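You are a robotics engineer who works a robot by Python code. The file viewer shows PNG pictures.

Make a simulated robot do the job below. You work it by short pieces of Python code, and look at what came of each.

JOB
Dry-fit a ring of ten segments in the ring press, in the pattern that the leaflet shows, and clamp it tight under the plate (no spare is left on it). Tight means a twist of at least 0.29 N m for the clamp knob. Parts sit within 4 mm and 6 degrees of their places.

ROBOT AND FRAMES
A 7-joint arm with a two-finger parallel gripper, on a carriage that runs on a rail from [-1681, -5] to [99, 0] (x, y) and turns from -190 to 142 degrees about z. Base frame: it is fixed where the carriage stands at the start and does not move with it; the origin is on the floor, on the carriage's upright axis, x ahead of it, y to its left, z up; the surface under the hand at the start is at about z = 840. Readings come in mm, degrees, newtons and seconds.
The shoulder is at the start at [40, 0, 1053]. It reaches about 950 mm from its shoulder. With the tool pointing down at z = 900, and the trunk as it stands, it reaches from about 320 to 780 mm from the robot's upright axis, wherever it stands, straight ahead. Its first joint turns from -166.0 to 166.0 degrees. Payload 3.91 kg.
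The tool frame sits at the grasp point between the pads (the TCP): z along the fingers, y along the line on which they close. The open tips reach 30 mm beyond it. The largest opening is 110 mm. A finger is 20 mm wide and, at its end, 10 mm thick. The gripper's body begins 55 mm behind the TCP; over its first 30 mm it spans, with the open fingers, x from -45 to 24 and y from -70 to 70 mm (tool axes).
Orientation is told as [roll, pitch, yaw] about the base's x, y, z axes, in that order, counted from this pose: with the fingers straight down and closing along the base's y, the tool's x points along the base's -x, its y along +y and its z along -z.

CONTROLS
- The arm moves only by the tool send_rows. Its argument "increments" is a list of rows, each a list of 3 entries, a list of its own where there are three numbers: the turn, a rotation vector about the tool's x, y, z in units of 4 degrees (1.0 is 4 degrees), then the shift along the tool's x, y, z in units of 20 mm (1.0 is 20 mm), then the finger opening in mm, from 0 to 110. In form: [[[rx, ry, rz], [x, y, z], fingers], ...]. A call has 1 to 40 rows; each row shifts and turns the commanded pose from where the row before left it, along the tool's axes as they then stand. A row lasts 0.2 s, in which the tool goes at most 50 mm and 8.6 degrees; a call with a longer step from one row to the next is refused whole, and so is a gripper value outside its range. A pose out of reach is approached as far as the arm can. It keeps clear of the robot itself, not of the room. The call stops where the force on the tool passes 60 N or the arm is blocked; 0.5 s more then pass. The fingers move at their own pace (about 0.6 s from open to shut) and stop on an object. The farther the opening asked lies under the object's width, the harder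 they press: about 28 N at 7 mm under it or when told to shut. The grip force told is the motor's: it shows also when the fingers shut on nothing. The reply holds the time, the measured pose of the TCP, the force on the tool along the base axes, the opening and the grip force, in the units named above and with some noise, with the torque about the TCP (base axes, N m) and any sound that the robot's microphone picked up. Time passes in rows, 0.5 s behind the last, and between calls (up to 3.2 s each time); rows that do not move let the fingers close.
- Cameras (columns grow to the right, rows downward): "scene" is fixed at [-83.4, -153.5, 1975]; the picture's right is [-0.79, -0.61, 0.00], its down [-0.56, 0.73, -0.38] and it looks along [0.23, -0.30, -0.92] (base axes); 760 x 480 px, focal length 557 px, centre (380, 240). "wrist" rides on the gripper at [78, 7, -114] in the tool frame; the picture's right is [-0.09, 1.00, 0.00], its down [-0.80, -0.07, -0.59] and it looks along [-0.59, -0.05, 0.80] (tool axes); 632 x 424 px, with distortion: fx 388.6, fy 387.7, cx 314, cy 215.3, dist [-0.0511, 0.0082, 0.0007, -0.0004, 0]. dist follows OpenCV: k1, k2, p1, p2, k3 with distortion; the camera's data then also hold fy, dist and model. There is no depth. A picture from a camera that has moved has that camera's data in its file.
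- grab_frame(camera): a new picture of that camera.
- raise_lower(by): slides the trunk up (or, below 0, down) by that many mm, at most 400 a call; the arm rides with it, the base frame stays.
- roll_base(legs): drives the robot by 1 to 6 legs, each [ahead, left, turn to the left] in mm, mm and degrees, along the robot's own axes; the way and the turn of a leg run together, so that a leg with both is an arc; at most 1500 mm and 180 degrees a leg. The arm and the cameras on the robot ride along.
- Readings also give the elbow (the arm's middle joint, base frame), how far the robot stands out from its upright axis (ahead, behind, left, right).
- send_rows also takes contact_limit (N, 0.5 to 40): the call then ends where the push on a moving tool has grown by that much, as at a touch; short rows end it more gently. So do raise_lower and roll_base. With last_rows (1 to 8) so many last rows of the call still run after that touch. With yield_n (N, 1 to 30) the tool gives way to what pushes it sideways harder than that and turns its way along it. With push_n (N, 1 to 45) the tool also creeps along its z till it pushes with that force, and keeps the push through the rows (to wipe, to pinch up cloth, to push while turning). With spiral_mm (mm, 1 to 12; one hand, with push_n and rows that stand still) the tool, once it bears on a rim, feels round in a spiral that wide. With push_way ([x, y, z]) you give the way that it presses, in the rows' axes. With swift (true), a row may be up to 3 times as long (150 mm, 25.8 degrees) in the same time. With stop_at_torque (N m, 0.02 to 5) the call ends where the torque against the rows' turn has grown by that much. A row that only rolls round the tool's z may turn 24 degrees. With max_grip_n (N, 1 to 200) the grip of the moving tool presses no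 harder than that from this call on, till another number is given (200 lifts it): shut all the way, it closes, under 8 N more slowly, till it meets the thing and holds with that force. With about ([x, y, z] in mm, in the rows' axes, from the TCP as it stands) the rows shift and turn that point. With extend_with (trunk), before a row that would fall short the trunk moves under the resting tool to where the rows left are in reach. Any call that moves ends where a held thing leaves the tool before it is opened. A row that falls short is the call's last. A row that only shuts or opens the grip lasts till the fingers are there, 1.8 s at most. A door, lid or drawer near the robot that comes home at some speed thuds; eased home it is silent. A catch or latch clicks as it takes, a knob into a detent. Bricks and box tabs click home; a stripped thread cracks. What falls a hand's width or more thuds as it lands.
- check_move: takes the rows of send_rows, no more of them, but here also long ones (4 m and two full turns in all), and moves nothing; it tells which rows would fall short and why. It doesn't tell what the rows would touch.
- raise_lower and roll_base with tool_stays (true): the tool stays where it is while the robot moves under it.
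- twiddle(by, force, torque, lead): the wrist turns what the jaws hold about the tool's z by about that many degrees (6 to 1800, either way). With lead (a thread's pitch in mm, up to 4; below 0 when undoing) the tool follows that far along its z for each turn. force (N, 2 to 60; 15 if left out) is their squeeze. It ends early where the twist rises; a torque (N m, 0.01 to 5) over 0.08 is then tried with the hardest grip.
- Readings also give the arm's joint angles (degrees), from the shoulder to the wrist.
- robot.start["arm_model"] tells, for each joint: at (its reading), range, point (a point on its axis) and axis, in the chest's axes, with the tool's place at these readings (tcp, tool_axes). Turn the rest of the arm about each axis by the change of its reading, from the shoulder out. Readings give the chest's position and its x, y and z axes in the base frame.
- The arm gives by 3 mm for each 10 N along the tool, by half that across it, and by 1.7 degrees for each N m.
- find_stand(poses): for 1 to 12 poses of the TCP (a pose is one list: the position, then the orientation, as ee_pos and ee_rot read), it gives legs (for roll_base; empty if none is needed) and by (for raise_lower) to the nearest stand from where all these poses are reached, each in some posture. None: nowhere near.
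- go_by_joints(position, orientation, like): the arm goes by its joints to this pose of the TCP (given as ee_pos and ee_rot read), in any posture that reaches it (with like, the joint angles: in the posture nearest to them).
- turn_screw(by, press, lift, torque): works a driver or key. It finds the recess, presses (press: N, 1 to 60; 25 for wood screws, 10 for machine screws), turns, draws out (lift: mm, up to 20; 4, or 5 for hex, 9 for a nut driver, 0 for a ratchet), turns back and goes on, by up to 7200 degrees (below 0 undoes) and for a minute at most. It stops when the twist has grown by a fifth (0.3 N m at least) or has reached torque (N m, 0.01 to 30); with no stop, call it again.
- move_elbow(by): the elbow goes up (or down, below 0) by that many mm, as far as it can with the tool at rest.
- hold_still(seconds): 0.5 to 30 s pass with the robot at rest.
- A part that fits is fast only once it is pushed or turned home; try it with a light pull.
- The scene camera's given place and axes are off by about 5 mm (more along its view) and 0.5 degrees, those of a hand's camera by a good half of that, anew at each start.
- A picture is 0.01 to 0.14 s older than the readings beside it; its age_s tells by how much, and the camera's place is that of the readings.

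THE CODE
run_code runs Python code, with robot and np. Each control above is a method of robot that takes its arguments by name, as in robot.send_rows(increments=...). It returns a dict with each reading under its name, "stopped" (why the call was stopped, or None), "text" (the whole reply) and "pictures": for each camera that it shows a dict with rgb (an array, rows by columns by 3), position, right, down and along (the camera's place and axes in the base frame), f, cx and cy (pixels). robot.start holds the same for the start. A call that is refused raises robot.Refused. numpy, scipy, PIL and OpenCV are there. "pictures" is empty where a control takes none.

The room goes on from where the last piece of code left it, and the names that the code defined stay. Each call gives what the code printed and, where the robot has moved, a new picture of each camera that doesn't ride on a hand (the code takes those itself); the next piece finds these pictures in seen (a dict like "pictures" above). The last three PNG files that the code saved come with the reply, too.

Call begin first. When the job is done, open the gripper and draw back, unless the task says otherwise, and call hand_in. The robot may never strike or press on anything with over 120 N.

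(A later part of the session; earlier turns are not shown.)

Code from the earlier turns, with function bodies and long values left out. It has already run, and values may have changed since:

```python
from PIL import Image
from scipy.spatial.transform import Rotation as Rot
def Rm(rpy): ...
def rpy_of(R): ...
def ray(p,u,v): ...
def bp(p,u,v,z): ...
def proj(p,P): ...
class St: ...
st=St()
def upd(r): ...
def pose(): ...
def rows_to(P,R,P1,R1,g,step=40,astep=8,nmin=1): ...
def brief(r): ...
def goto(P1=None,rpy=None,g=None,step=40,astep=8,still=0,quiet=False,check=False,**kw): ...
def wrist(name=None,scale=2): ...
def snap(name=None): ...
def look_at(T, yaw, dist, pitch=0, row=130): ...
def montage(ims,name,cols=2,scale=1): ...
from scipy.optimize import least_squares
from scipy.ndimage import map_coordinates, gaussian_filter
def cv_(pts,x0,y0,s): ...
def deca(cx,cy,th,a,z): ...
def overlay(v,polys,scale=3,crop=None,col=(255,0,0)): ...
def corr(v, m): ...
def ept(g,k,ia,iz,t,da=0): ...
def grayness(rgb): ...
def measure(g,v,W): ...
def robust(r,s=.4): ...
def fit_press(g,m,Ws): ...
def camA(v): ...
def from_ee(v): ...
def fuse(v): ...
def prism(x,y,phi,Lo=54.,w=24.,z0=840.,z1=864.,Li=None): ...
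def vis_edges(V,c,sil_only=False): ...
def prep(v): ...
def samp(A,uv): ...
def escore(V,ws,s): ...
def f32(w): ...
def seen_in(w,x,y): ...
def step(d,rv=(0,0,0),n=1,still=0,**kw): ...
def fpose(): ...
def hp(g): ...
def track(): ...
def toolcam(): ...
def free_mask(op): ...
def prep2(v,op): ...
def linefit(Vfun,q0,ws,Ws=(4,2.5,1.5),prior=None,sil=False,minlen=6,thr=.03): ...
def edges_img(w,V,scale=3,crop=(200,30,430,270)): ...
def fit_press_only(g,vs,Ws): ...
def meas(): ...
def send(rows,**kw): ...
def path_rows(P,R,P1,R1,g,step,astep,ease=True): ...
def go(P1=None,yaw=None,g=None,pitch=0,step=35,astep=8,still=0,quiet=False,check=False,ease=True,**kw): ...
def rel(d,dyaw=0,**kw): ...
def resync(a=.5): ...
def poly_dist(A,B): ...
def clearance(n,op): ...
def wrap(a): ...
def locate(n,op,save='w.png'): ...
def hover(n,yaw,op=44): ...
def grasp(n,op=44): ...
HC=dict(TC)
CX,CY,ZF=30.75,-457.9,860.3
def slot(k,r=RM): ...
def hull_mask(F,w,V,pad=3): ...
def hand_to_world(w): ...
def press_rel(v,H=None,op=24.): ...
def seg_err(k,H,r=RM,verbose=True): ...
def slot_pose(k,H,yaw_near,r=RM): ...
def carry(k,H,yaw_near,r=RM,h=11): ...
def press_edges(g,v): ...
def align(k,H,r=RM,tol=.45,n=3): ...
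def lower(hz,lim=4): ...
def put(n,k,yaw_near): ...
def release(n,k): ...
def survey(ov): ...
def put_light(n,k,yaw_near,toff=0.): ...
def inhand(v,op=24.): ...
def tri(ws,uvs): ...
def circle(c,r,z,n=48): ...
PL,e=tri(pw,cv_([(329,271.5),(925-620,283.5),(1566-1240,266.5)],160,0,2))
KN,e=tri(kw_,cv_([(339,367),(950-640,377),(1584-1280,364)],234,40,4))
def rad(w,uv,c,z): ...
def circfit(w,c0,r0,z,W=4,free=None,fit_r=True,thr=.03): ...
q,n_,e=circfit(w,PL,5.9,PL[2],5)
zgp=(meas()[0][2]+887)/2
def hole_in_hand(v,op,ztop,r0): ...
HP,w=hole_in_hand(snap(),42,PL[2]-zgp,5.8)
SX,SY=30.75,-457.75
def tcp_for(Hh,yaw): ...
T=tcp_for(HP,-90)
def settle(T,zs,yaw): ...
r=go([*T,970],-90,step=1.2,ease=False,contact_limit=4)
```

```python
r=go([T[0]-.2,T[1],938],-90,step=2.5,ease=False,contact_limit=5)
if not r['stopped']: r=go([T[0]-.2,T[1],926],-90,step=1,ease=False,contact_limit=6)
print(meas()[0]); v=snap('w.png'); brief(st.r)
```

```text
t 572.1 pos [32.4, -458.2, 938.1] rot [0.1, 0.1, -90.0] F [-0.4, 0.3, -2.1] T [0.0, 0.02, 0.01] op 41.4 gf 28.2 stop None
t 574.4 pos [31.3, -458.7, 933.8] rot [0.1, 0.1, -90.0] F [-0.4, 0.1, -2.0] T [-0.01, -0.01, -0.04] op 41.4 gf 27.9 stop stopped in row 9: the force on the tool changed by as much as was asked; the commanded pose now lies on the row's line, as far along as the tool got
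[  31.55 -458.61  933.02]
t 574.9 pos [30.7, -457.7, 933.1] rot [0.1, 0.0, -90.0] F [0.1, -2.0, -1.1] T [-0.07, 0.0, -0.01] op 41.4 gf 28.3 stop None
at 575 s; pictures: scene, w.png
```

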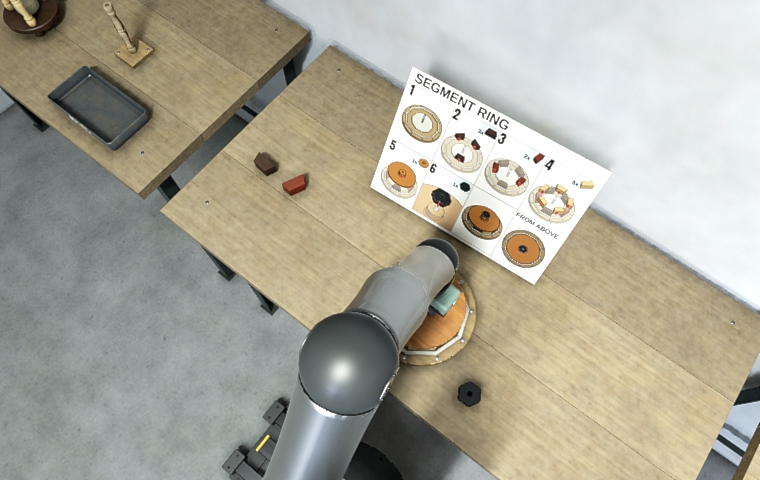

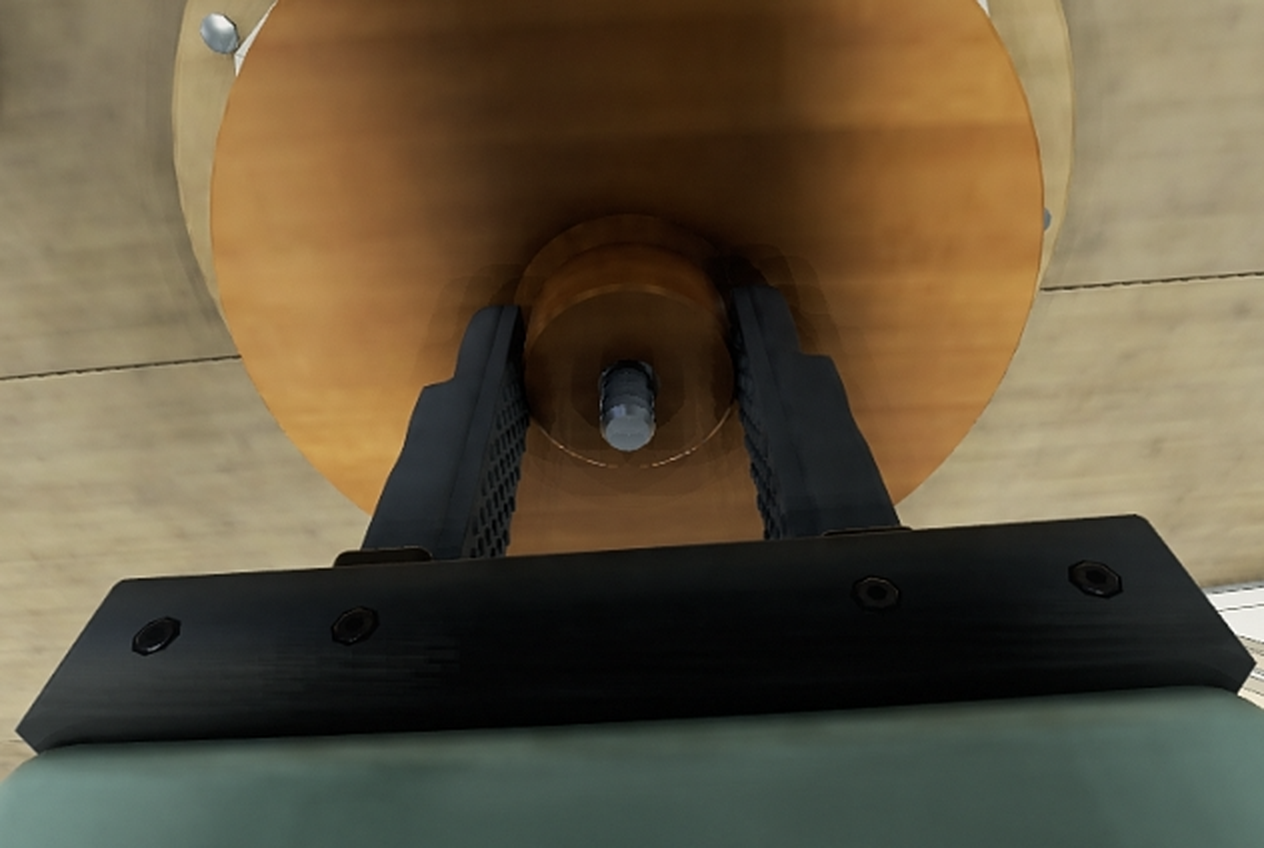

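```python
r=rel([0,0,-1.5],step=.5,ease=False,still=3,contact_limit=8); brief(r)
st.grip=64; r=send([[[0,0,0],[0,0,0],64.]]*3); st.cP,st.cR=meas()
go([SX,SY,990],-90,step=10,quiet=True); resync()
v1=snap()
go([100,-450,1060],-180,g=110,quiet=True); resync(.7)
P,rpy=look_at([CX,CY,885],-180,290,-38,135); print(P, go(P,-180,pitch=-38,check=True))
go(P,-180,pitch=-38); vo2=snap()
Image.fromarray(vo2['rgb'][20:280,130:500][::-1,::-1]).resize((1480,1040),Image.BICUBIC).save('w.png')
go([100,-450,1060],-180,quiet=True)
Image.fromarray(v1['rgb'][20:280,130:500]).resize((1110,780),Image.BICUBIC).save('w2.png')
```

```text
t 576.2 pos [31.0, -457.0, 932.9] rot [0.1, 0.1, -90.0] F [0.2, -0.4, 3.2] T [-0.03, 0.09, -0.09] op 41.4 gf 27.7 stop None
[ 156.51 -461.74  976.32] every row is in reach
t 585.7 pos [155.6, -462.1, 976.5] rot [-0.1, -37.9, 179.8] F [-0.4, -0.1, -0.2] T [-0.01, 0.0, -0.01] op 110.0 gf 0.1 stop None
at 588 s; pictures: scene, w.png, w2.png
```

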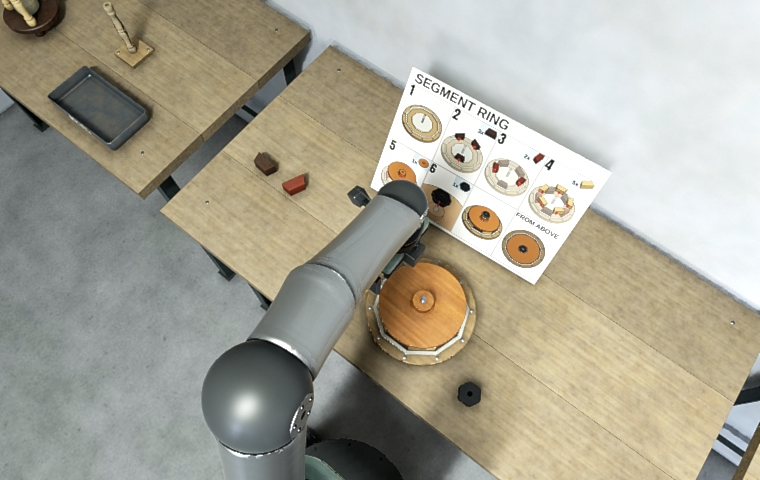

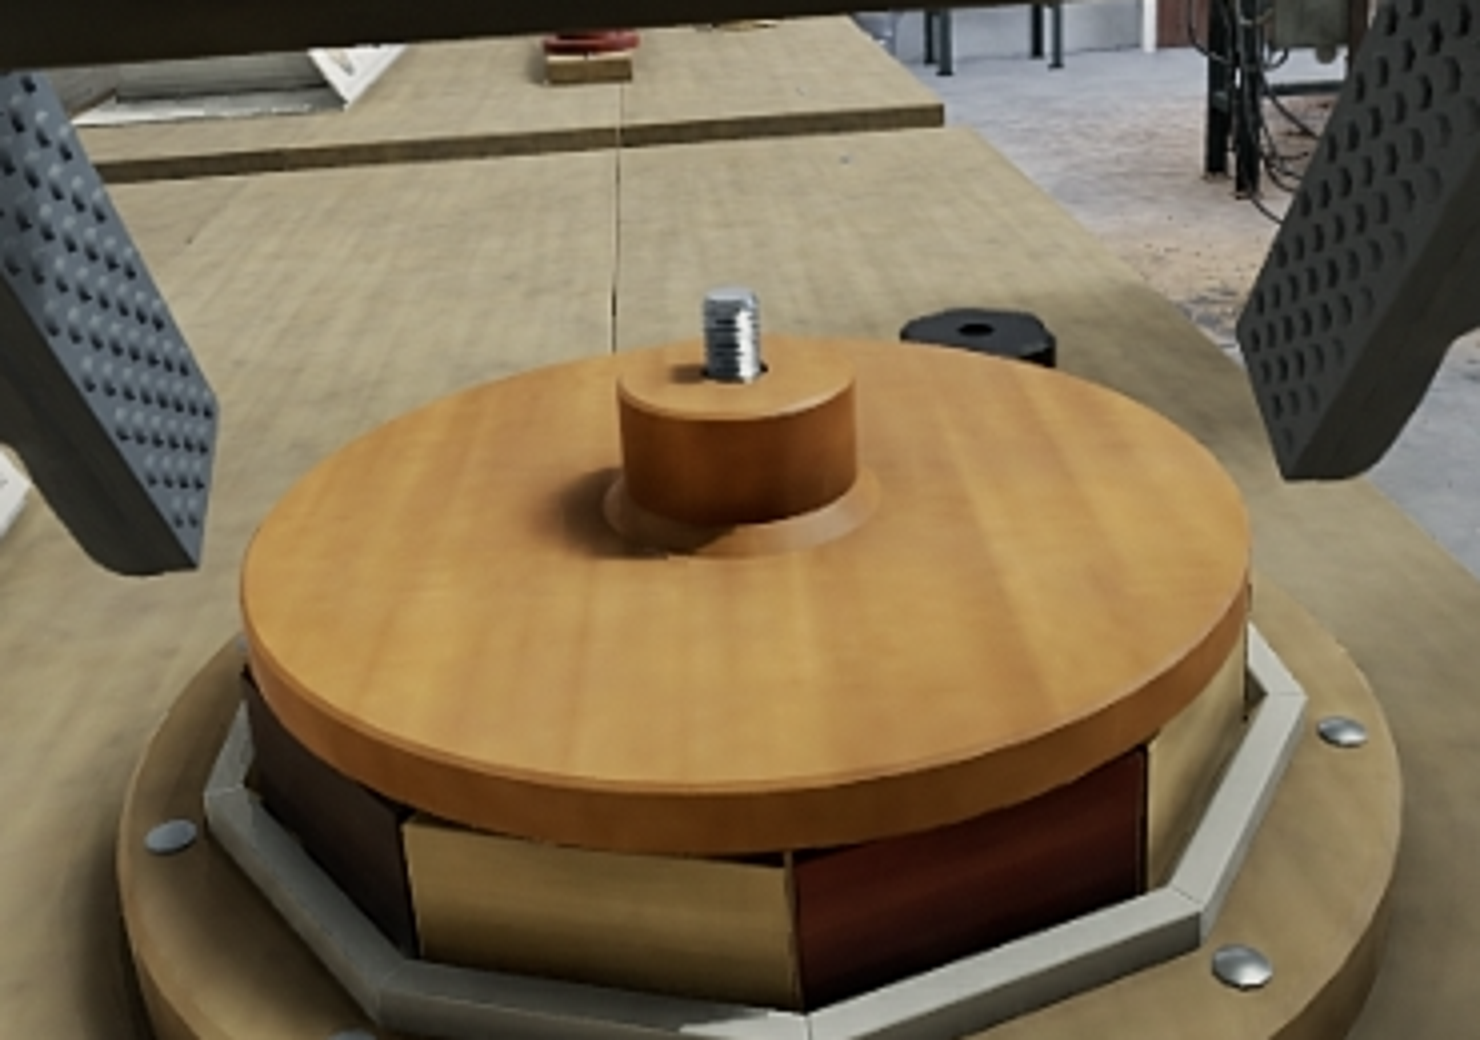

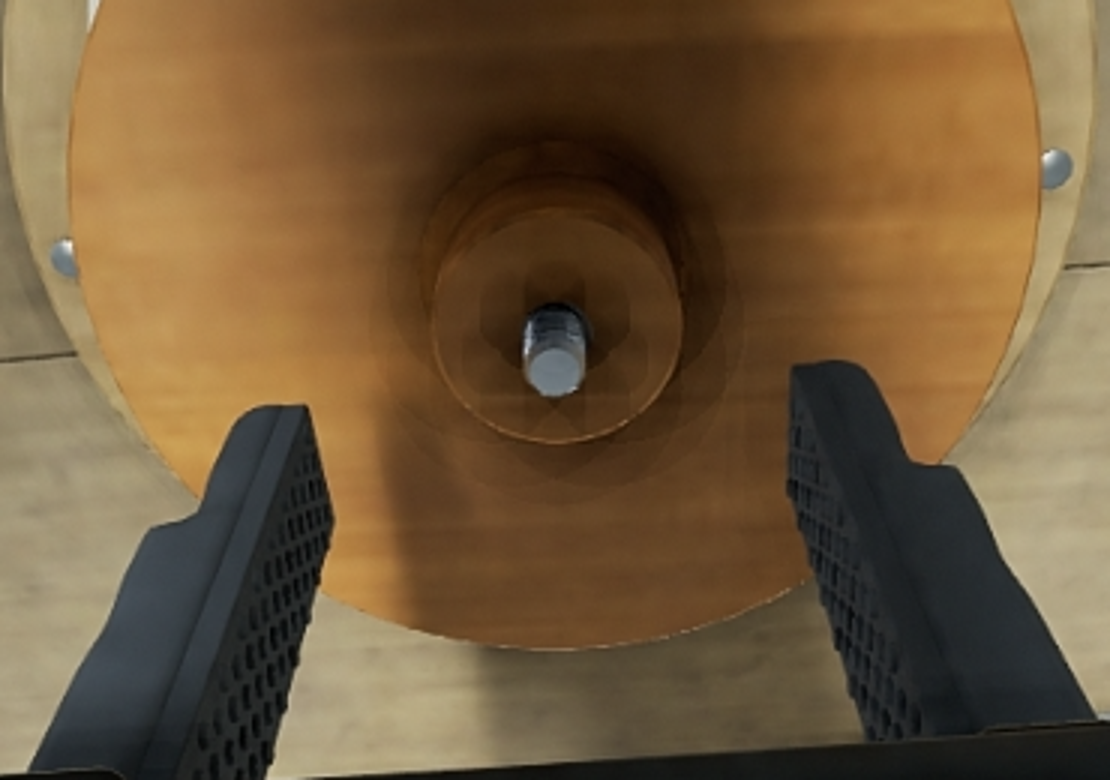

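```python
def prep3(v,op):
    w=dict(prep2(v,op)); f=np.log(v['rgb'].astype(float)+6)
    w['G']={0.7:[(np.stack([gaussian_filter(f[...,c],1.,order=o) for c in range(3)],-1)).astype(np.float32) for o in ((0,1),(1,0))]}; return w
go([-50,-420,1040],-110,g=70,quiet=True); go([KN[0],KN[1],1000],-60,quiet=True); resync()
go([KN[0],KN[1],915],-60,quiet=True); print(resync(),st.r['joint angles'])
w=prep3(snap(),70); q,n_,e=circfit(w,KN,5.5,KN[2],5); print(q,n_,e)
hexa=lambda c,a,z,r=24.6: np.array([[c[0]+r*np.cos(np.radians(a+60*i)),c[1]+r*np.sin(np.radians(a+60*i)),z] for i in range(6)])
gam=lambda w: dict(w,rgb=(255*(w['rgb']/255.)**.55).astype(np.uint8))
Image.fromarray(overlay(gam(w),[circle(q,q[2],KN[2]),hexa(q,0,KN[2]-2)],4,(190,30,440,260),(0,255,0))).save('w.png')
```

```text
(array([-1.65, -0.9 , -0.98]), array([ 0.15, -0.07, -0.1 ])) [99.8, 25.7, -6.8, 127.7, 6.6, 27.0, -52.1]
[-143.82 -377.87    5.31] 36 0.04140289074169621
at 596 s; pictures: scene, w.png
```

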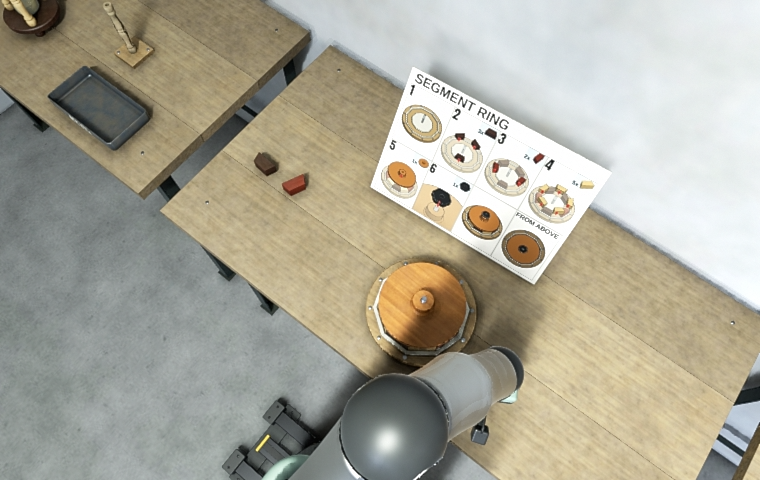

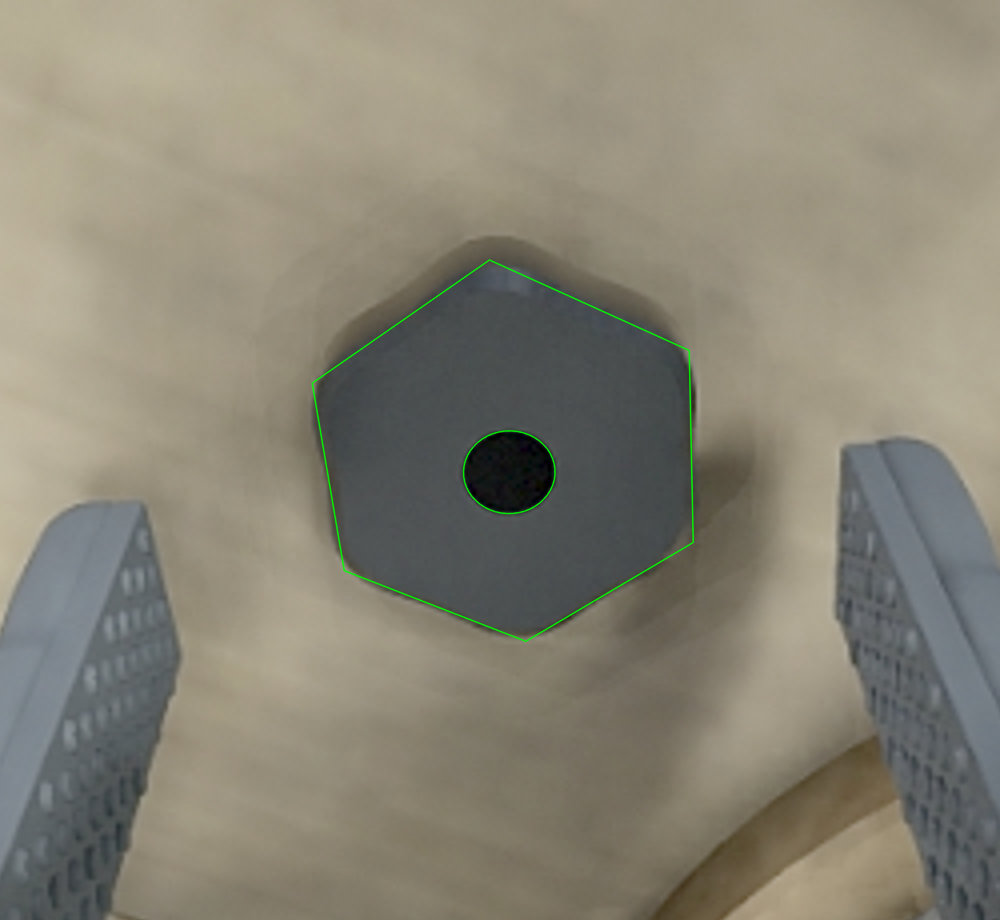

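```python
KN[:2]=(KN[:2]+q[:2])/2
settle(KN[:2],(908,903,898),-60)
r=go([KN[0],KN[1],877],-60,step=4,contact_limit=6); assert not r['stopped']
st.grip=0; r=send([[[0,0,0],[0,0,0],0.]]*4); brief(r)
zgk=(meas()[0][2]+877)/2
def hole_in_hand(v,op,ztop,r0):
    w=prep3(v,op)
    for k_ in ('position','right','down','along'): w[k_]=HC[k_]
    q,n_,e=circfit(w,[0,0],r0,ztop,7); print('hole in hand',q,n_,round(e,2)); return q,w
r=go([KN[0],KN[1],920],step=10)
r=go([KN[0],KN[1],1000],step=20,quiet=True)
HK,w=hole_in_hand(snap(),42,KN[2]-zgk,5.3); brief(st.r); print(zgk)
Image.fromarray(overlay(gam(w),[circle(HK,HK[2],KN[2]-zgk)],4,(190,60,440,280),(0,255,0))).save('w.png')
```

```text
[[-1.85 -0.85 -0.11  0.19 -0.1  -0.05]
 [-1.51 -1.14  0.09  0.1  -0.09 -0.06]
 [-0.24 -1.02  0.17  0.21 -0.09 -0.06]]
t 600.2 pos [-142.6, -378.0, 878.0] rot [-0.3, 0.1, -59.9] F [1.3, -0.3, 0.5] T [-0.01, 0.0, -0.03] op 70.0 gf 0.1 stop None
t 601.4 pos [-142.7, -378.4, 875.9] rot [-0.3, -0.3, -59.8] F [0.5, 0.6, 0.3] T [0.01, -0.02, 0.0] op 46.1 gf 27.7 stop None
t 603.3 pos [-143.9, -376.7, 919.3] rot [-0.3, -0.3, -59.8] F [0.2, 0.6, -0.1] T [0.01, 0.02, -0.01] op 46.1 gf 27.9 stop None
hole in hand [0.96 0.08 5.35] 36 0.08
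t 605.8 pos [-141.2, -376.0, 1000.5] rot [-0.3, -0.3, -59.8] F [0.5, 0.6, 0.0] T [-0.01, -0.01, -0.01] op 46.1 gf 28.2 stop None
876.4010038373181
at 606 s; pictures: scene, w.png
```

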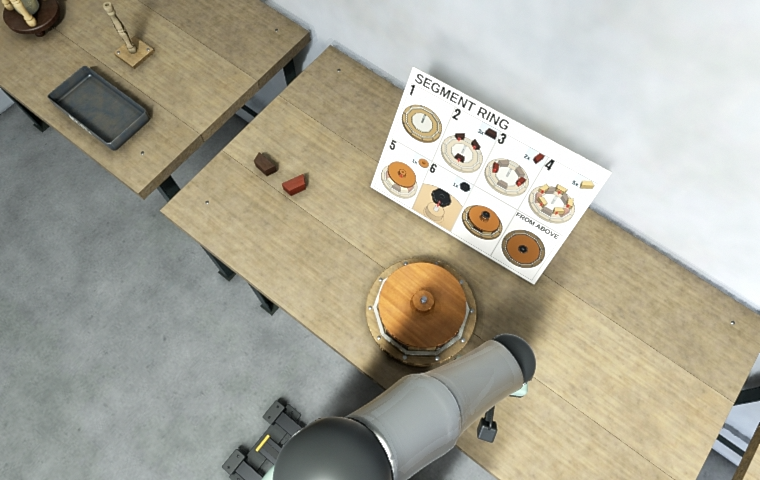

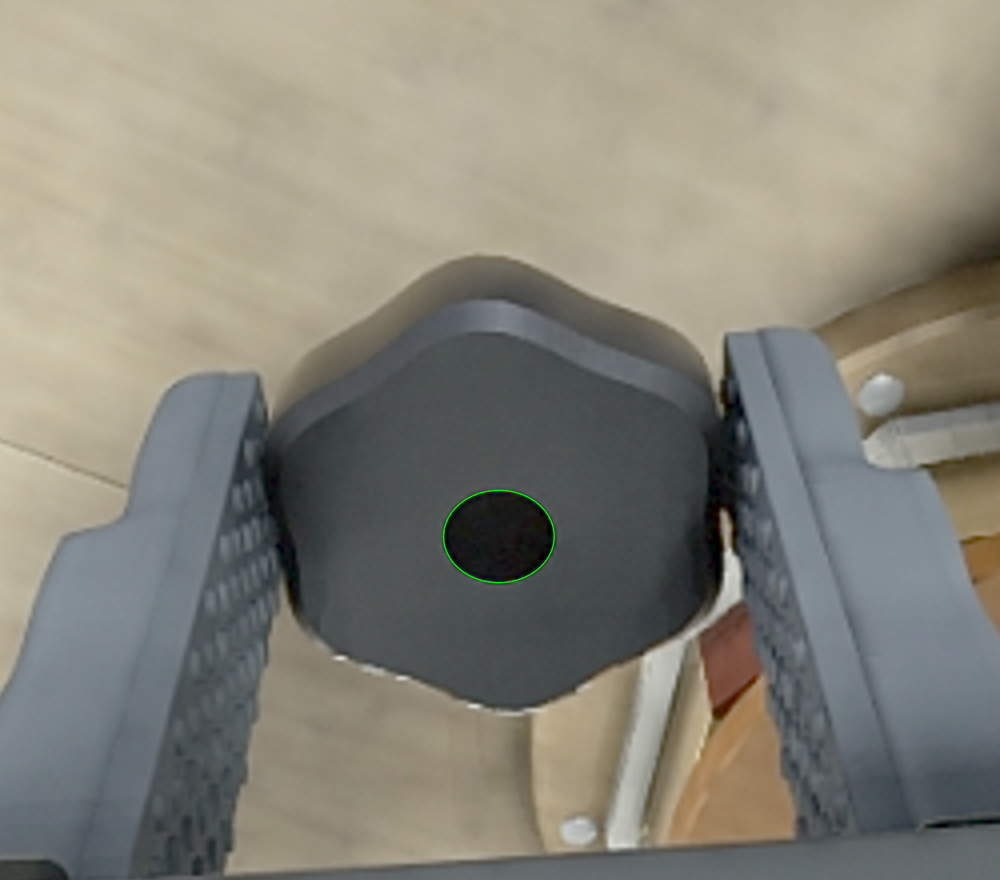

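```python
YK=50
T=tcp_for(HK,YK)
go([-40,-440,1020],0,quiet=True); r=go([*T,1005],YK,step=20); print(r['joint angles'],resync())
settle(T,(998,994,990,987),YK)
settle(T,(984,981,978,976),YK)
v=snap(); w=prep2(v,46); q,n_,e=circfit(w,[SX,SY],87.5,895.5,5); print('plate rim',q,n_,e)
print(press_rel(v,None,46)[:3])
r=go([*T,955],YK,step=.8,ease=False,contact_limit=4); print(r['text']); print(meas()[0],T)
v=snap(); Image.fromarray(gam(v)['rgb']).resize((1264,848),Image.BICUBIC).save('w.png'); hole_in_hand(v,46,KN[2]-zgk,5.3); brief(st.r)
```

```text
t 611.3 pos [31.7, -455.5, 1006.9] rot [-0.1, 0.0, 50.2] F [0.0, 0.1, -0.2] T [0.0, -0.04, -0.01] op 46.1 gf 27.7 stop None
[95.0, 22.5, 16.6, 112.7, -8.8, 45.7, -124.0] (array([0.93, 2.59, 1.31]), array([-0.16, -0.02,  0.17]))
[[ 1.83  0.48 -0.22 -0.22 -0.04  0.13]
 [ 0.71  0.89  0.25 -0.19 -0.03  0.14]
 [ 0.87  0.85 -0.17 -0.2  -0.08  0.12]
 [ 1.33  0.69  1.3  -0.21 -0.1   0.17]]
[[-0.23 -0.39 -0.77 -0.17  0.01  0.13]
 [-0.94  0.44 -0.11 -0.16 -0.05  0.12]
 [-0.18 -1.67 -0.06 -0.16 -0.04  0.07]
 [ 0.17 -2.05 -0.85 -0.22 -0.01  0.1 ]]
plate rim [  31.44 -458.95   87.52] 18 0.4225120391095198
(array([-0.  , -0.89, -0.01,  0.05]), 1, 0.4610623309616391)
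t 620.8 pos [30.2, -458.4, 964.1] rot [0.2, 0.0, 50.1] F [0.3, 0.2, 0.1] T [-0.01, -0.01, 0.0] op 46.1 gf 28.3 stop stopped in row 16: the force on the tool changed by as much as was asked; the commanded pose now lies on the row's line, as far along as the tool got
t: 620.8
ee_pos: [30.2, -458.4, 964.1]
ee_rot: [0.2, 0.0, 50.1]
force: [0.3, 0.2, 0.1]
torque: [-0.01, -0.01, 0.0]
opening: 46.1
grasp_force: 28.3
joint angles: [93.7, 27.2, 15.1, 113.6, -10.8, 40.7, -122.5]
elbow: [-39.1, -204.8, 1417.2]
joints allow a turn about the tool's z of: [360.0, -90.0]
trunk travel left (down, up): [-543.0, 47.0]
robot x, y, heading: [-79.5, -0.5, -0.4]
stands out: [387.0, 1815.0, 220.0, 539.0]
chest position: [-75.6, -0.7, 1098.0]
chest axes: [[1.0, -0.0062, 0.0], [0.0062, 1.0, 0.0], [0.0, 0.0, 1.0]]
stopped in row 16: the force on the tool changed by as much as was asked; the commanded pose now lies on the row's line, as far along as the tool got
[  30.41 -458.84  964.15] [  30.19 -458.54]
hole in hand [0.86 0.18 5.49] 33 0.26
t 621.3 pos [30.2, -458.4, 964.1] rot [0.2, 0.0, 50.1] F [0.5, 4.1, -0.2] T [-0.05, -0.05, -0.01] op 46.1 gf 27.4 stop None
at 621 s; pictures: scene, w.png
```

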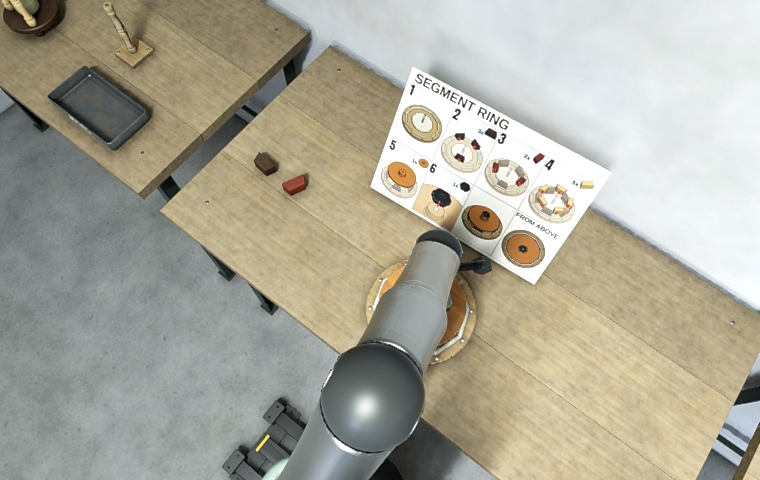

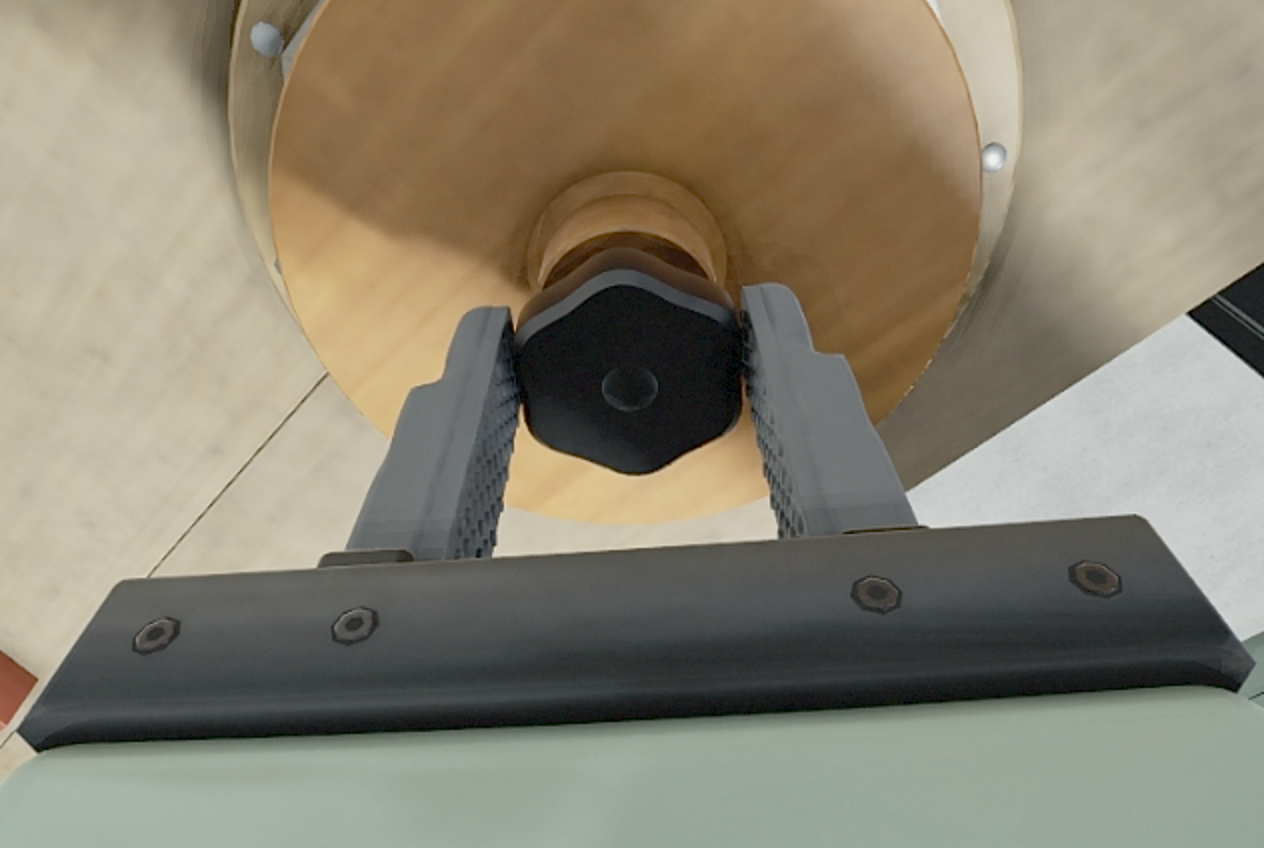

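```python
r=rel([0,.5,0],still=3); brief(r)
r=rel([0,0,-8],step=.6,ease=False,contact_limit=6); brief(r); print(meas()[0])
r=rel([0,0,0],still=4); brief(r)
```

```text
t 622.1 pos [30.2, -458.4, 964.1] rot [0.2, 0.0, 50.1] F [-0.8, 0.5, 0.1] T [-0.04, -0.04, 0.02] op 46.1 gf 27.7 stop None
t 623.8 pos [30.2, -458.4, 964.1] rot [0.2, 0.0, 50.1] F [-0.5, 0.2, 0.7] T [-0.03, -0.04, 0.02] op 46.1 gf 28.0 stop stopped in row 6: the force on the tool changed by as much as was asked; the commanded pose now lies on the row's line, as far along as the tool got
[  30.4  -458.85  964.14]
t 624.9 pos [30.2, -458.4, 964.1] rot [0.2, 0.0, 50.1] F [-1.0, 0.7, -0.7] T [-0.04, -0.01, 0.03] op 46.1 gf 28.4 stop None
at 625 s; pictures: scene
```

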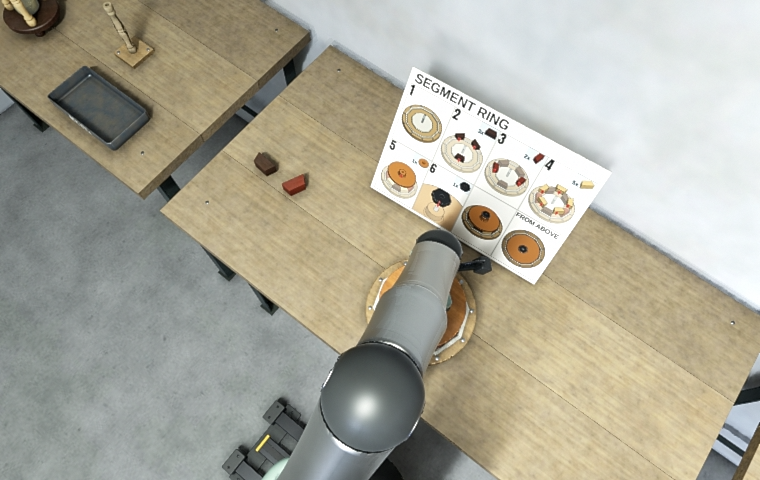

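```python
AB=[-float(HK[0]),float(HK[1]),0.]
def turn(deg,per=8,**kw):
    n=int(np.ceil(abs(deg)/per)); rows=[[[0,0,deg/n/4],[0,0,0],float(st.grip)]]*n
    y0=st.r['ee_rot'][2]
    r=upd(robot.send_rows(increments=rows,about=AB,**kw)); st.cP,st.cR=meas()
    st.yaw=st.yaw-deg+wrap(r['ee_rot'][2]-(st.yaw-deg)) if not r['stopped'] else st.yaw-((y0-r['ee_rot'][2])*np.sign(deg)+20)%360*np.sign(deg)+20*np.sign(deg)
    brief(r); print('  z',round(st.cP[2],2),'yaw',round(st.yaw,1),'j7',r['joint angles'][6]); return r
for i in range(3):
    r=turn(90,push_n=5,stop_at_torque=.15)
    if r['stopped']: break
print(r['text'])
v=snap(); Image.fromarray(gam(v)['rgb']).resize((1264,848),Image.BICUBIC).save('w.png'); hole_in_hand(v,46,KN[2]-zgk,5.3); brief(st.r)
```

```text
t 627.8 pos [29.5, -457.5, 963.8] rot [0.2, 0.1, -40.2] F [-0.5, 1.0, 5.6] T [0.03, 0.02, 0.05] op 46.1 gf 27.8 stop None
  z 963.28 yaw -40.2 j7 -45.7
t 630.6 pos [32.2, -456.8, 964.0] rot [0.0, 0.0, -130.3] F [-1.1, 0.3, 4.5] T [-0.21, -0.25, 0.03] op 46.1 gf 27.3 stop None
  z 963.98 yaw -130.3 j7 30.6
t 633.4 pos [32.6, -458.7, 963.5] rot [0.1, -0.1, 139.7] F [0.5, 0.0, 1.9] T [0.04, 0.02, 0.06] op 46.1 gf 28.1 stop None
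  z 963.46 yaw -220.3 j7 105.8
t: 633.4
ee_pos: [32.6, -458.7, 963.5]
ee_rot: [0.1, -0.1, 139.7]
force: [0.5, 0.0, 1.9]
torque: [0.04, 0.02, 0.06]
opening: 46.1
grasp_force: 28.1
joint angles: [41.2, 37.1, -51.0, 113.6, 38.8, 48.2, 105.8]
elbow: [129.6, -186.2, 1388.2]
joints allow a turn about the tool's z of: [90.0, -360.0]
trunk travel left (down, up): [-543.0, 47.0]
robot x, y, heading: [-79.5, -0.5, -0.4]
stands out: [387.0, 1815.0, 220.0, 538.0]
chest position: [-75.6, -0.6, 1097.9]
chest axes: [[1.0, -0.0062, 0.0], [0.0062, 1.0, -0.0001], [0.0, 0.0001, 1.0]]
hole in hand [0.9  0.12 5.22] 36 0.07
t 633.9 pos [32.6, -458.7, 963.5] rot [0.1, -0.1, 139.7] F [-0.4, -0.2, 3.0] T [0.02, 0.06, 0.04] op 46.1 gf 27.5 stop None
at 634 s; pictures: scene, w.png
```

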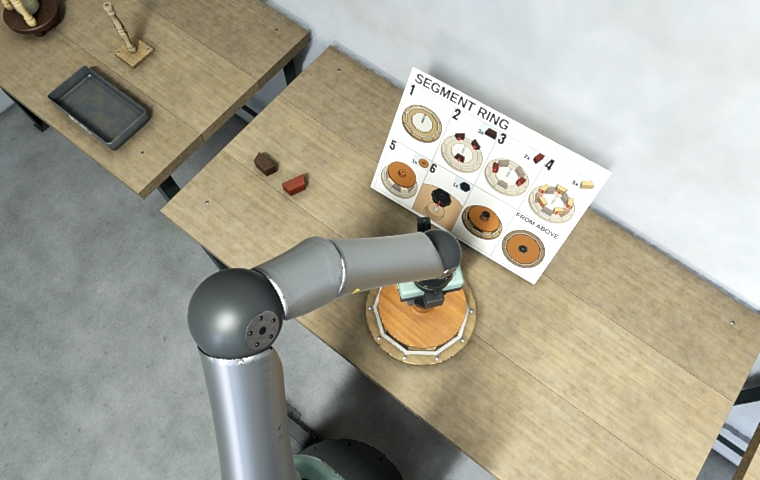

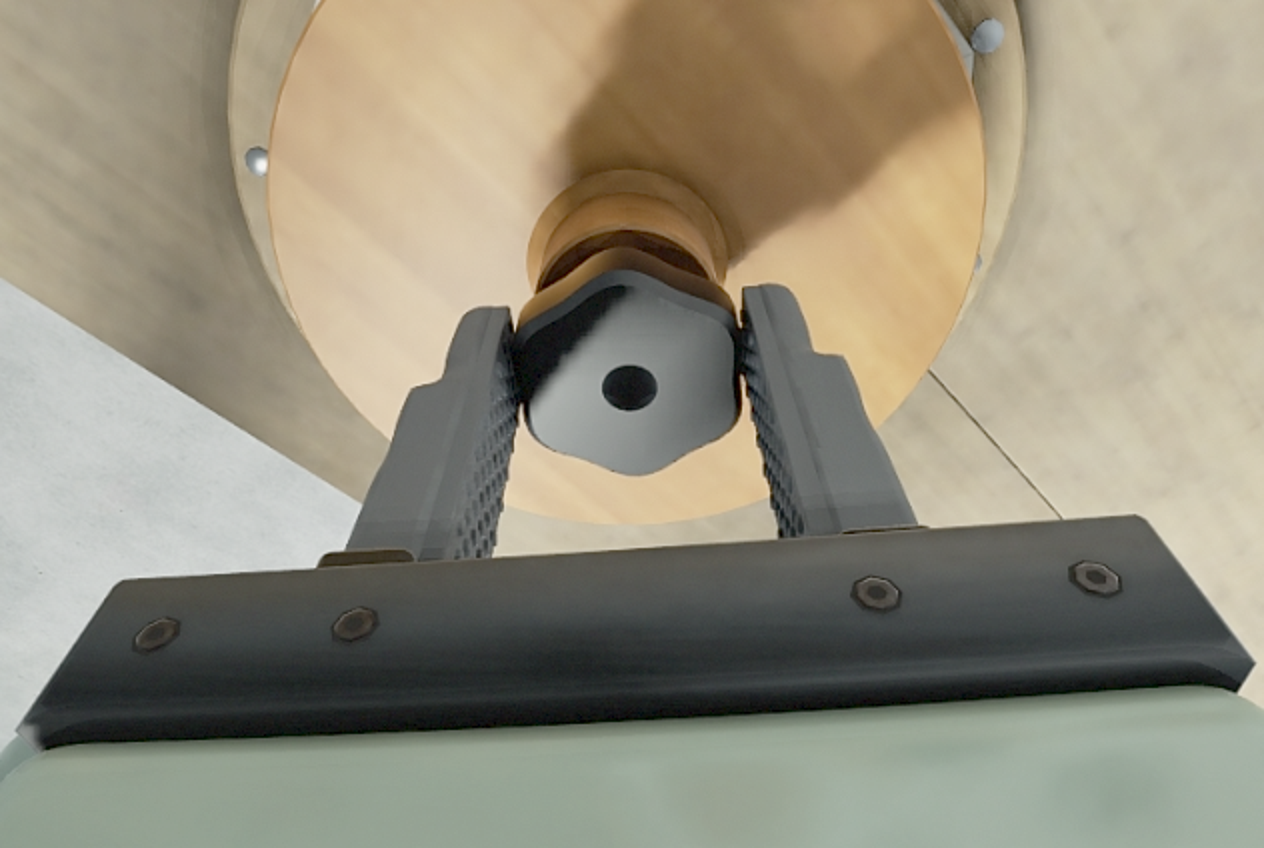

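```python
r=rel([0,0,3.5],step=.5,ease=False,contact_limit=5); brief(r); print(meas()[0])
caught=r['stopped'] is not None
def regrip(yaw,z=None):
    st.grip=60; send([[[0,0,0],[0,0,0],60.]]*2); st.cP,st.cR=meas()
    z=st.cP[2] if z is None else z
    go([SX+.2,SY,z],yaw,astep=8.4,quiet=True); 
    P,R=meas(); e=P-st.cP
    st.cP=st.cP+.6*e; st.cR=Rot.from_matrix([R,st.cR]).mean().as_matrix()
    go([SX+.2,SY,z],yaw,quiet=True)
    st.grip=0; r=send([[[0,0,0],[0,0,0],0.]]*3); brief(r)
    v=snap(); q,w=hole_in_hand(v,46,KN[2]-zgk,5.3); return q,v
if caught:
    q,v=regrip(20,963.3); AB=[-float(q[0]),0.,0.]
    r=turn(240,push_n=4,stop_at_torque=.12)
    v=snap(); Image.fromarray(gam(v)['rgb']).resize((1264,848),Image.BICUBIC).save('w.png')
```

```text
t 635.7 pos [32.6, -458.7, 963.5] rot [0.1, -0.1, 139.8] F [-0.2, 0.1, -0.3] T [0.04, 0.0, -0.02] op 46.1 gf 27.8 stop stopped in row 7: the force on the tool changed by as much as was asked; the commanded pose now lies on the row's line, as far along as the tool got
[  32.25 -459.28  963.46]
t 645.2 pos [31.1, -457.3, 963.1] rot [-0.1, -0.1, 20.2] F [-0.1, -0.7, 1.1] T [-0.02, 0.0, -0.02] op 46.0 gf 27.6 stop None
hole in hand [-0.45  0.11  5.53] 35 0.19
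t 652.2 pos [29.9, -457.7, 962.9] rot [-0.1, 0.0, 139.8] F [0.9, 0.2, 3.6] T [-0.01, 0.04, 0.05] op 46.0 gf 28.2 stop None
  z 962.32 yaw -220.2 j7 103.9
at 653 s; pictures: scene, w.png
```

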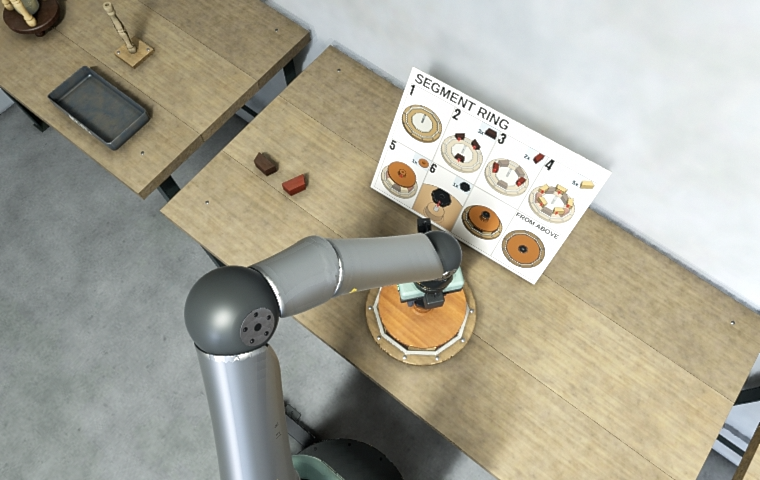

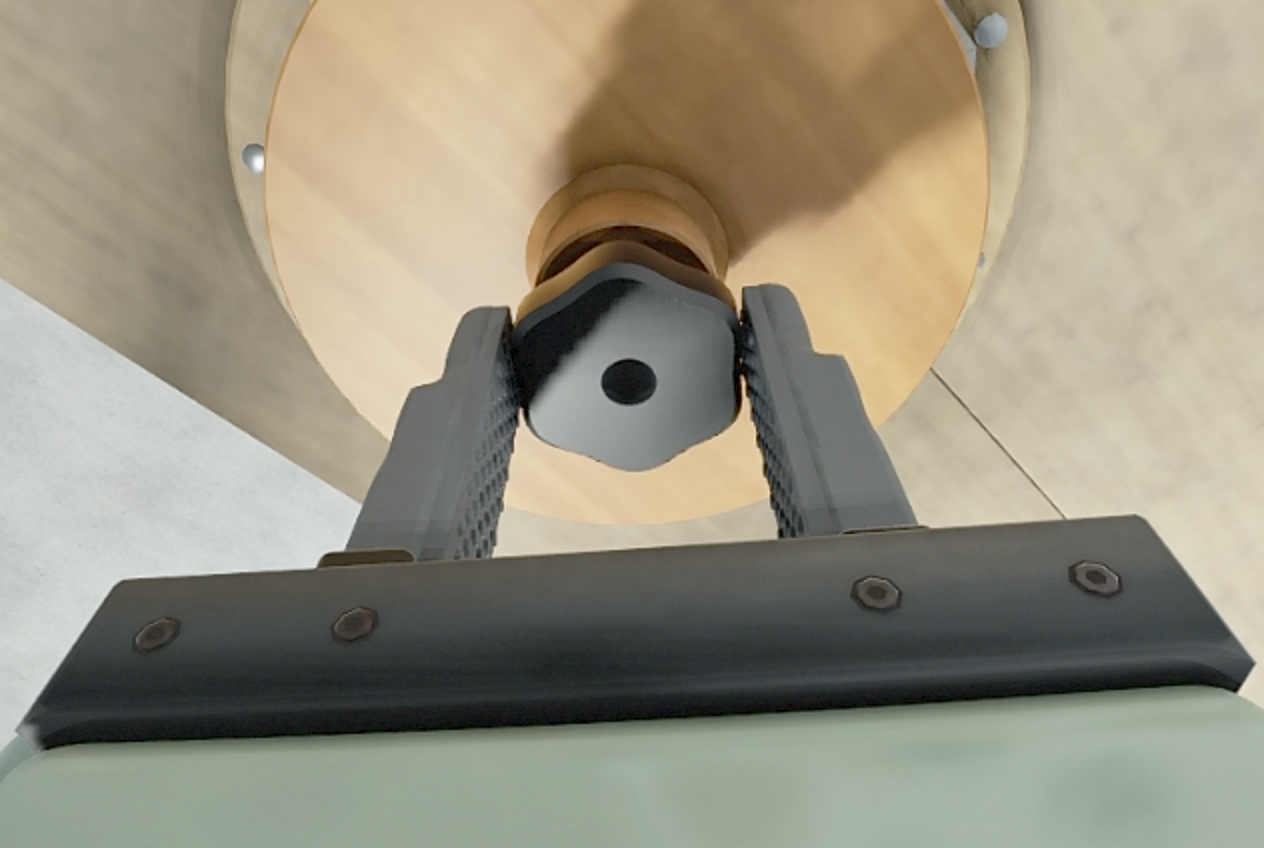

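```python
def regrip(yaw,z=None,gn=200):
    st.grip=60; send([[[0,0,0],[0,0,0],60.]]*2); st.cP,st.cR=meas()
    z=st.cP[2] if z is None else z
    go([SX+.2,SY,z],yaw,astep=8.4,quiet=True); 
    P,R=meas(); e=P-st.cP
    st.cP=st.cP+.6*e; st.cR=Rot.from_matrix([R,st.cR]).mean().as_matrix()
    go([SX+.2,SY,z],yaw,quiet=True)
    st.grip=0; r=send([[[0,0,0],[0,0,0],0.]]*5,max_grip_n=gn); brief(r)
    v=snap(); q,w=hole_in_hand(v,46,KN[2]-zgk,5.3); return q,v
zk=962.3
for i in range(3):
    q,v=regrip(20,zk,10); AB=[-float(np.clip(q[0],-1.5,1.5))*.8,0.,0.]
    r=turn(240,per=6,push_n=3,stop_at_torque=.1); zk-=1.0
    if r['stopped'] or r['torque'][2]>.13: break
v=snap(); Image.fromarray(gam(v)['rgb']).resize((1264,848),Image.BICUBIC).save('w.png')
```

```text
t 663.2 pos [30.2, -456.8, 962.0] rot [-0.2, -0.1, 19.9] F [0.9, -2.1, -0.1] T [0.02, 0.0, -0.01] op 46.7 gf 8.6 stop None
hole in hand [0.13 0.1  5.52] 34 0.25
t 672.5 pos [30.8, -457.5, 960.5] rot [0.0, 0.2, 140.2] F [1.4, -3.2, 1.7] T [-0.01, 0.02, 0.05] op 46.7 gf 8.0 stop None
  z 960.3 yaw -219.8 j7 102.4
t 683.1 pos [31.0, -458.1, 963.2] rot [-0.3, 0.0, 20.2] F [-0.3, -0.2, 0.4] T [-0.03, -0.01, -0.02] op 46.8 gf 8.5 stop None
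hole in hand [-0.13  0.61  5.14] 33 0.7
t 692.4 pos [30.7, -458.4, 960.8] rot [0.1, 0.1, 140.3] F [2.8, -2.1, 2.1] T [0.06, -0.06, 0.04] op 46.8 gf 7.8 stop None
  z 960.44 yaw -219.7 j7 101.8
t 702.7 pos [32.0, -458.2, 962.0] rot [0.0, -0.1, 19.9] F [-0.2, -0.5, 0.8] T [0.0, -0.01, -0.01] op 46.3 gf 8.5 stop None
hole in hand [-1.5   0.26  5.39] 34 0.69
t 712.1 pos [29.9, -457.7, 959.0] rot [0.0, 0.0, 139.7] F [0.1, 0.7, 3.3] T [0.02, -0.03, 0.04] op 46.3 gf 7.9 stop None
  z 959.43 yaw -220.3 j7 101.8
at 713 s; pictures: scene, w.png
```

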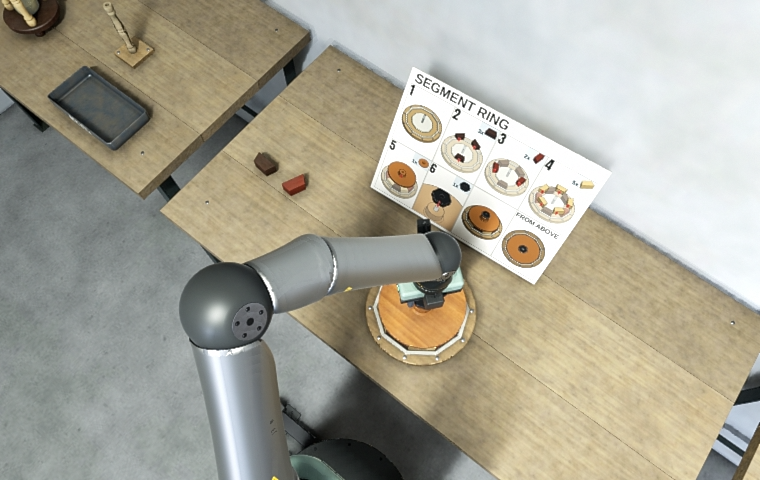

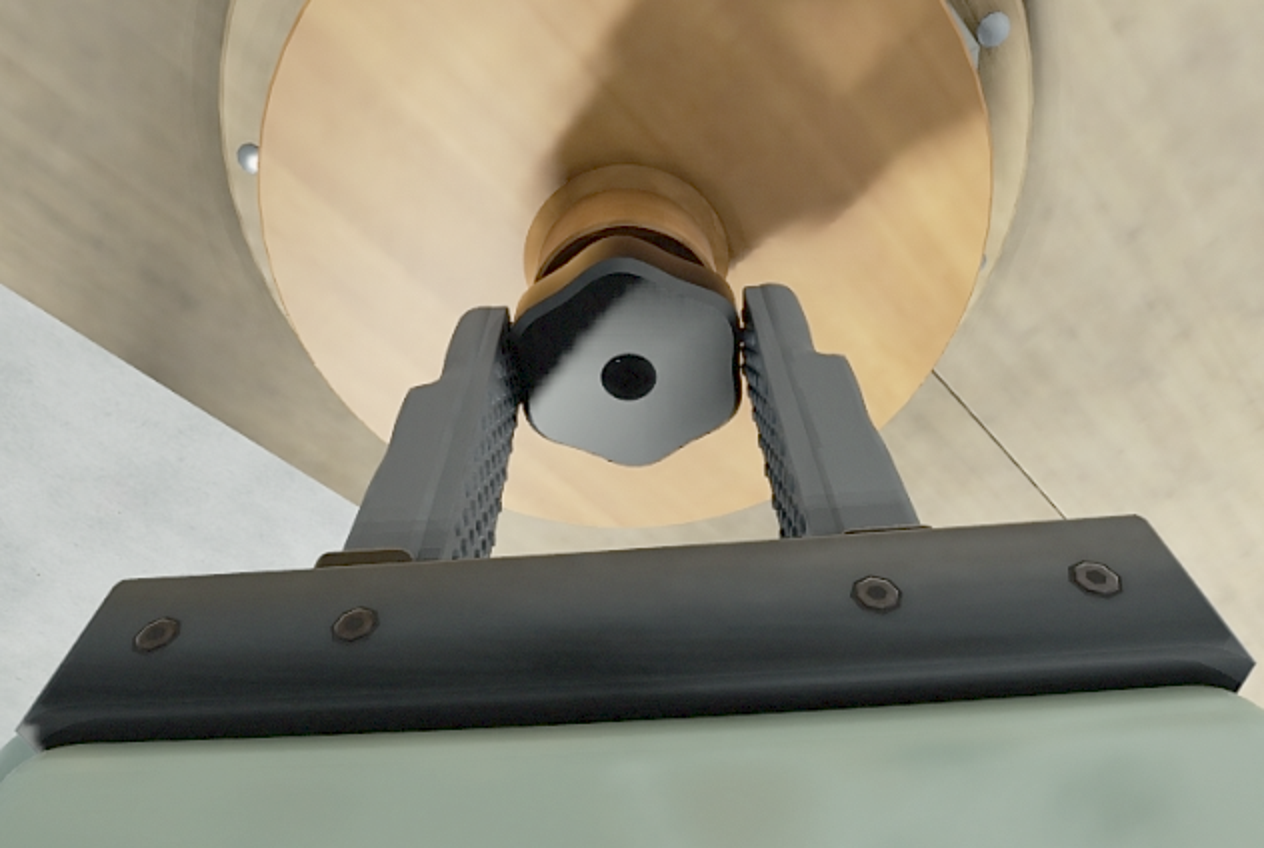

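```python
zk=959.
for i in range(4):
    q,v=regrip(20,zk,10); AB=[-float(np.clip(q[0],-1.,1.))*.5,0.,0.]
    r=turn(240,per=6,push_n=3,stop_at_torque=.1); zk-=1.0
    if r['stopped'] or r['torque'][2]>.13: break
print(r['text'])
v=snap(); Image.fromarray(gam(v)['rgb']).resize((1264,848),Image.BICUBIC).save('w.png'); brief(st.r)
```

```text
t 723.0 pos [31.1, -458.0, 959.0] rot [0.1, 0.0, 20.2] F [0.5, 0.1, -0.1] T [0.0, 0.0, 0.01] op 46.8 gf 8.2 stop None
hole in hand [0.4  0.14 5.54] 27 0.16
t 731.5 pos [31.1, -457.5, 959.1] rot [0.1, 0.2, -176.4] F [0.0, -0.8, -0.2] T [-0.02, 0.04, -0.03] op 46.8 gf 8.7 stop stopped in row 34: the torque grew by the amount asked; the commanded pose is now the measured one
  z 958.87 yaw -176.6 j7 64.4
t: 731.5
ee_pos: [31.1, -457.5, 959.1]
ee_rot: [0.1, 0.2, -176.4]
force: [0.0, -0.8, -0.2]
torque: [-0.02, 0.04, -0.03]
opening: 46.8
grasp_force: 8.7
joint angles: [44.9, 35.2, -45.9, 114.1, 35.7, 45.6, 64.4]
elbow: [112.0, -189.8, 1394.6]
joints allow a turn about the tool's z of: [130.0, -310.0]
trunk travel left (down, up): [-543.0, 47.0]
robot x, y, heading: [-79.5, -0.5, -0.4]
stands out: [387.0, 1815.0, 220.0, 514.0]
chest position: [-75.6, -0.8, 1097.9]
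chest axes: [[1.0, -0.0063, -0.0001], [0.0063, 1.0, 0.0], [0.0001, 0.0, 1.0]]
stopped in row 34: the torque grew by the amount asked; the commanded pose is now the measured one
t 732.0 pos [31.1, -457.6, 959.1] rot [0.1, 0.2, -176.4] F [1.2, -0.5, 0.0] T [-0.01, 0.04, -0.09] op 46.8 gf 8.3 stop None
at 732 s; pictures: scene, w.png
```

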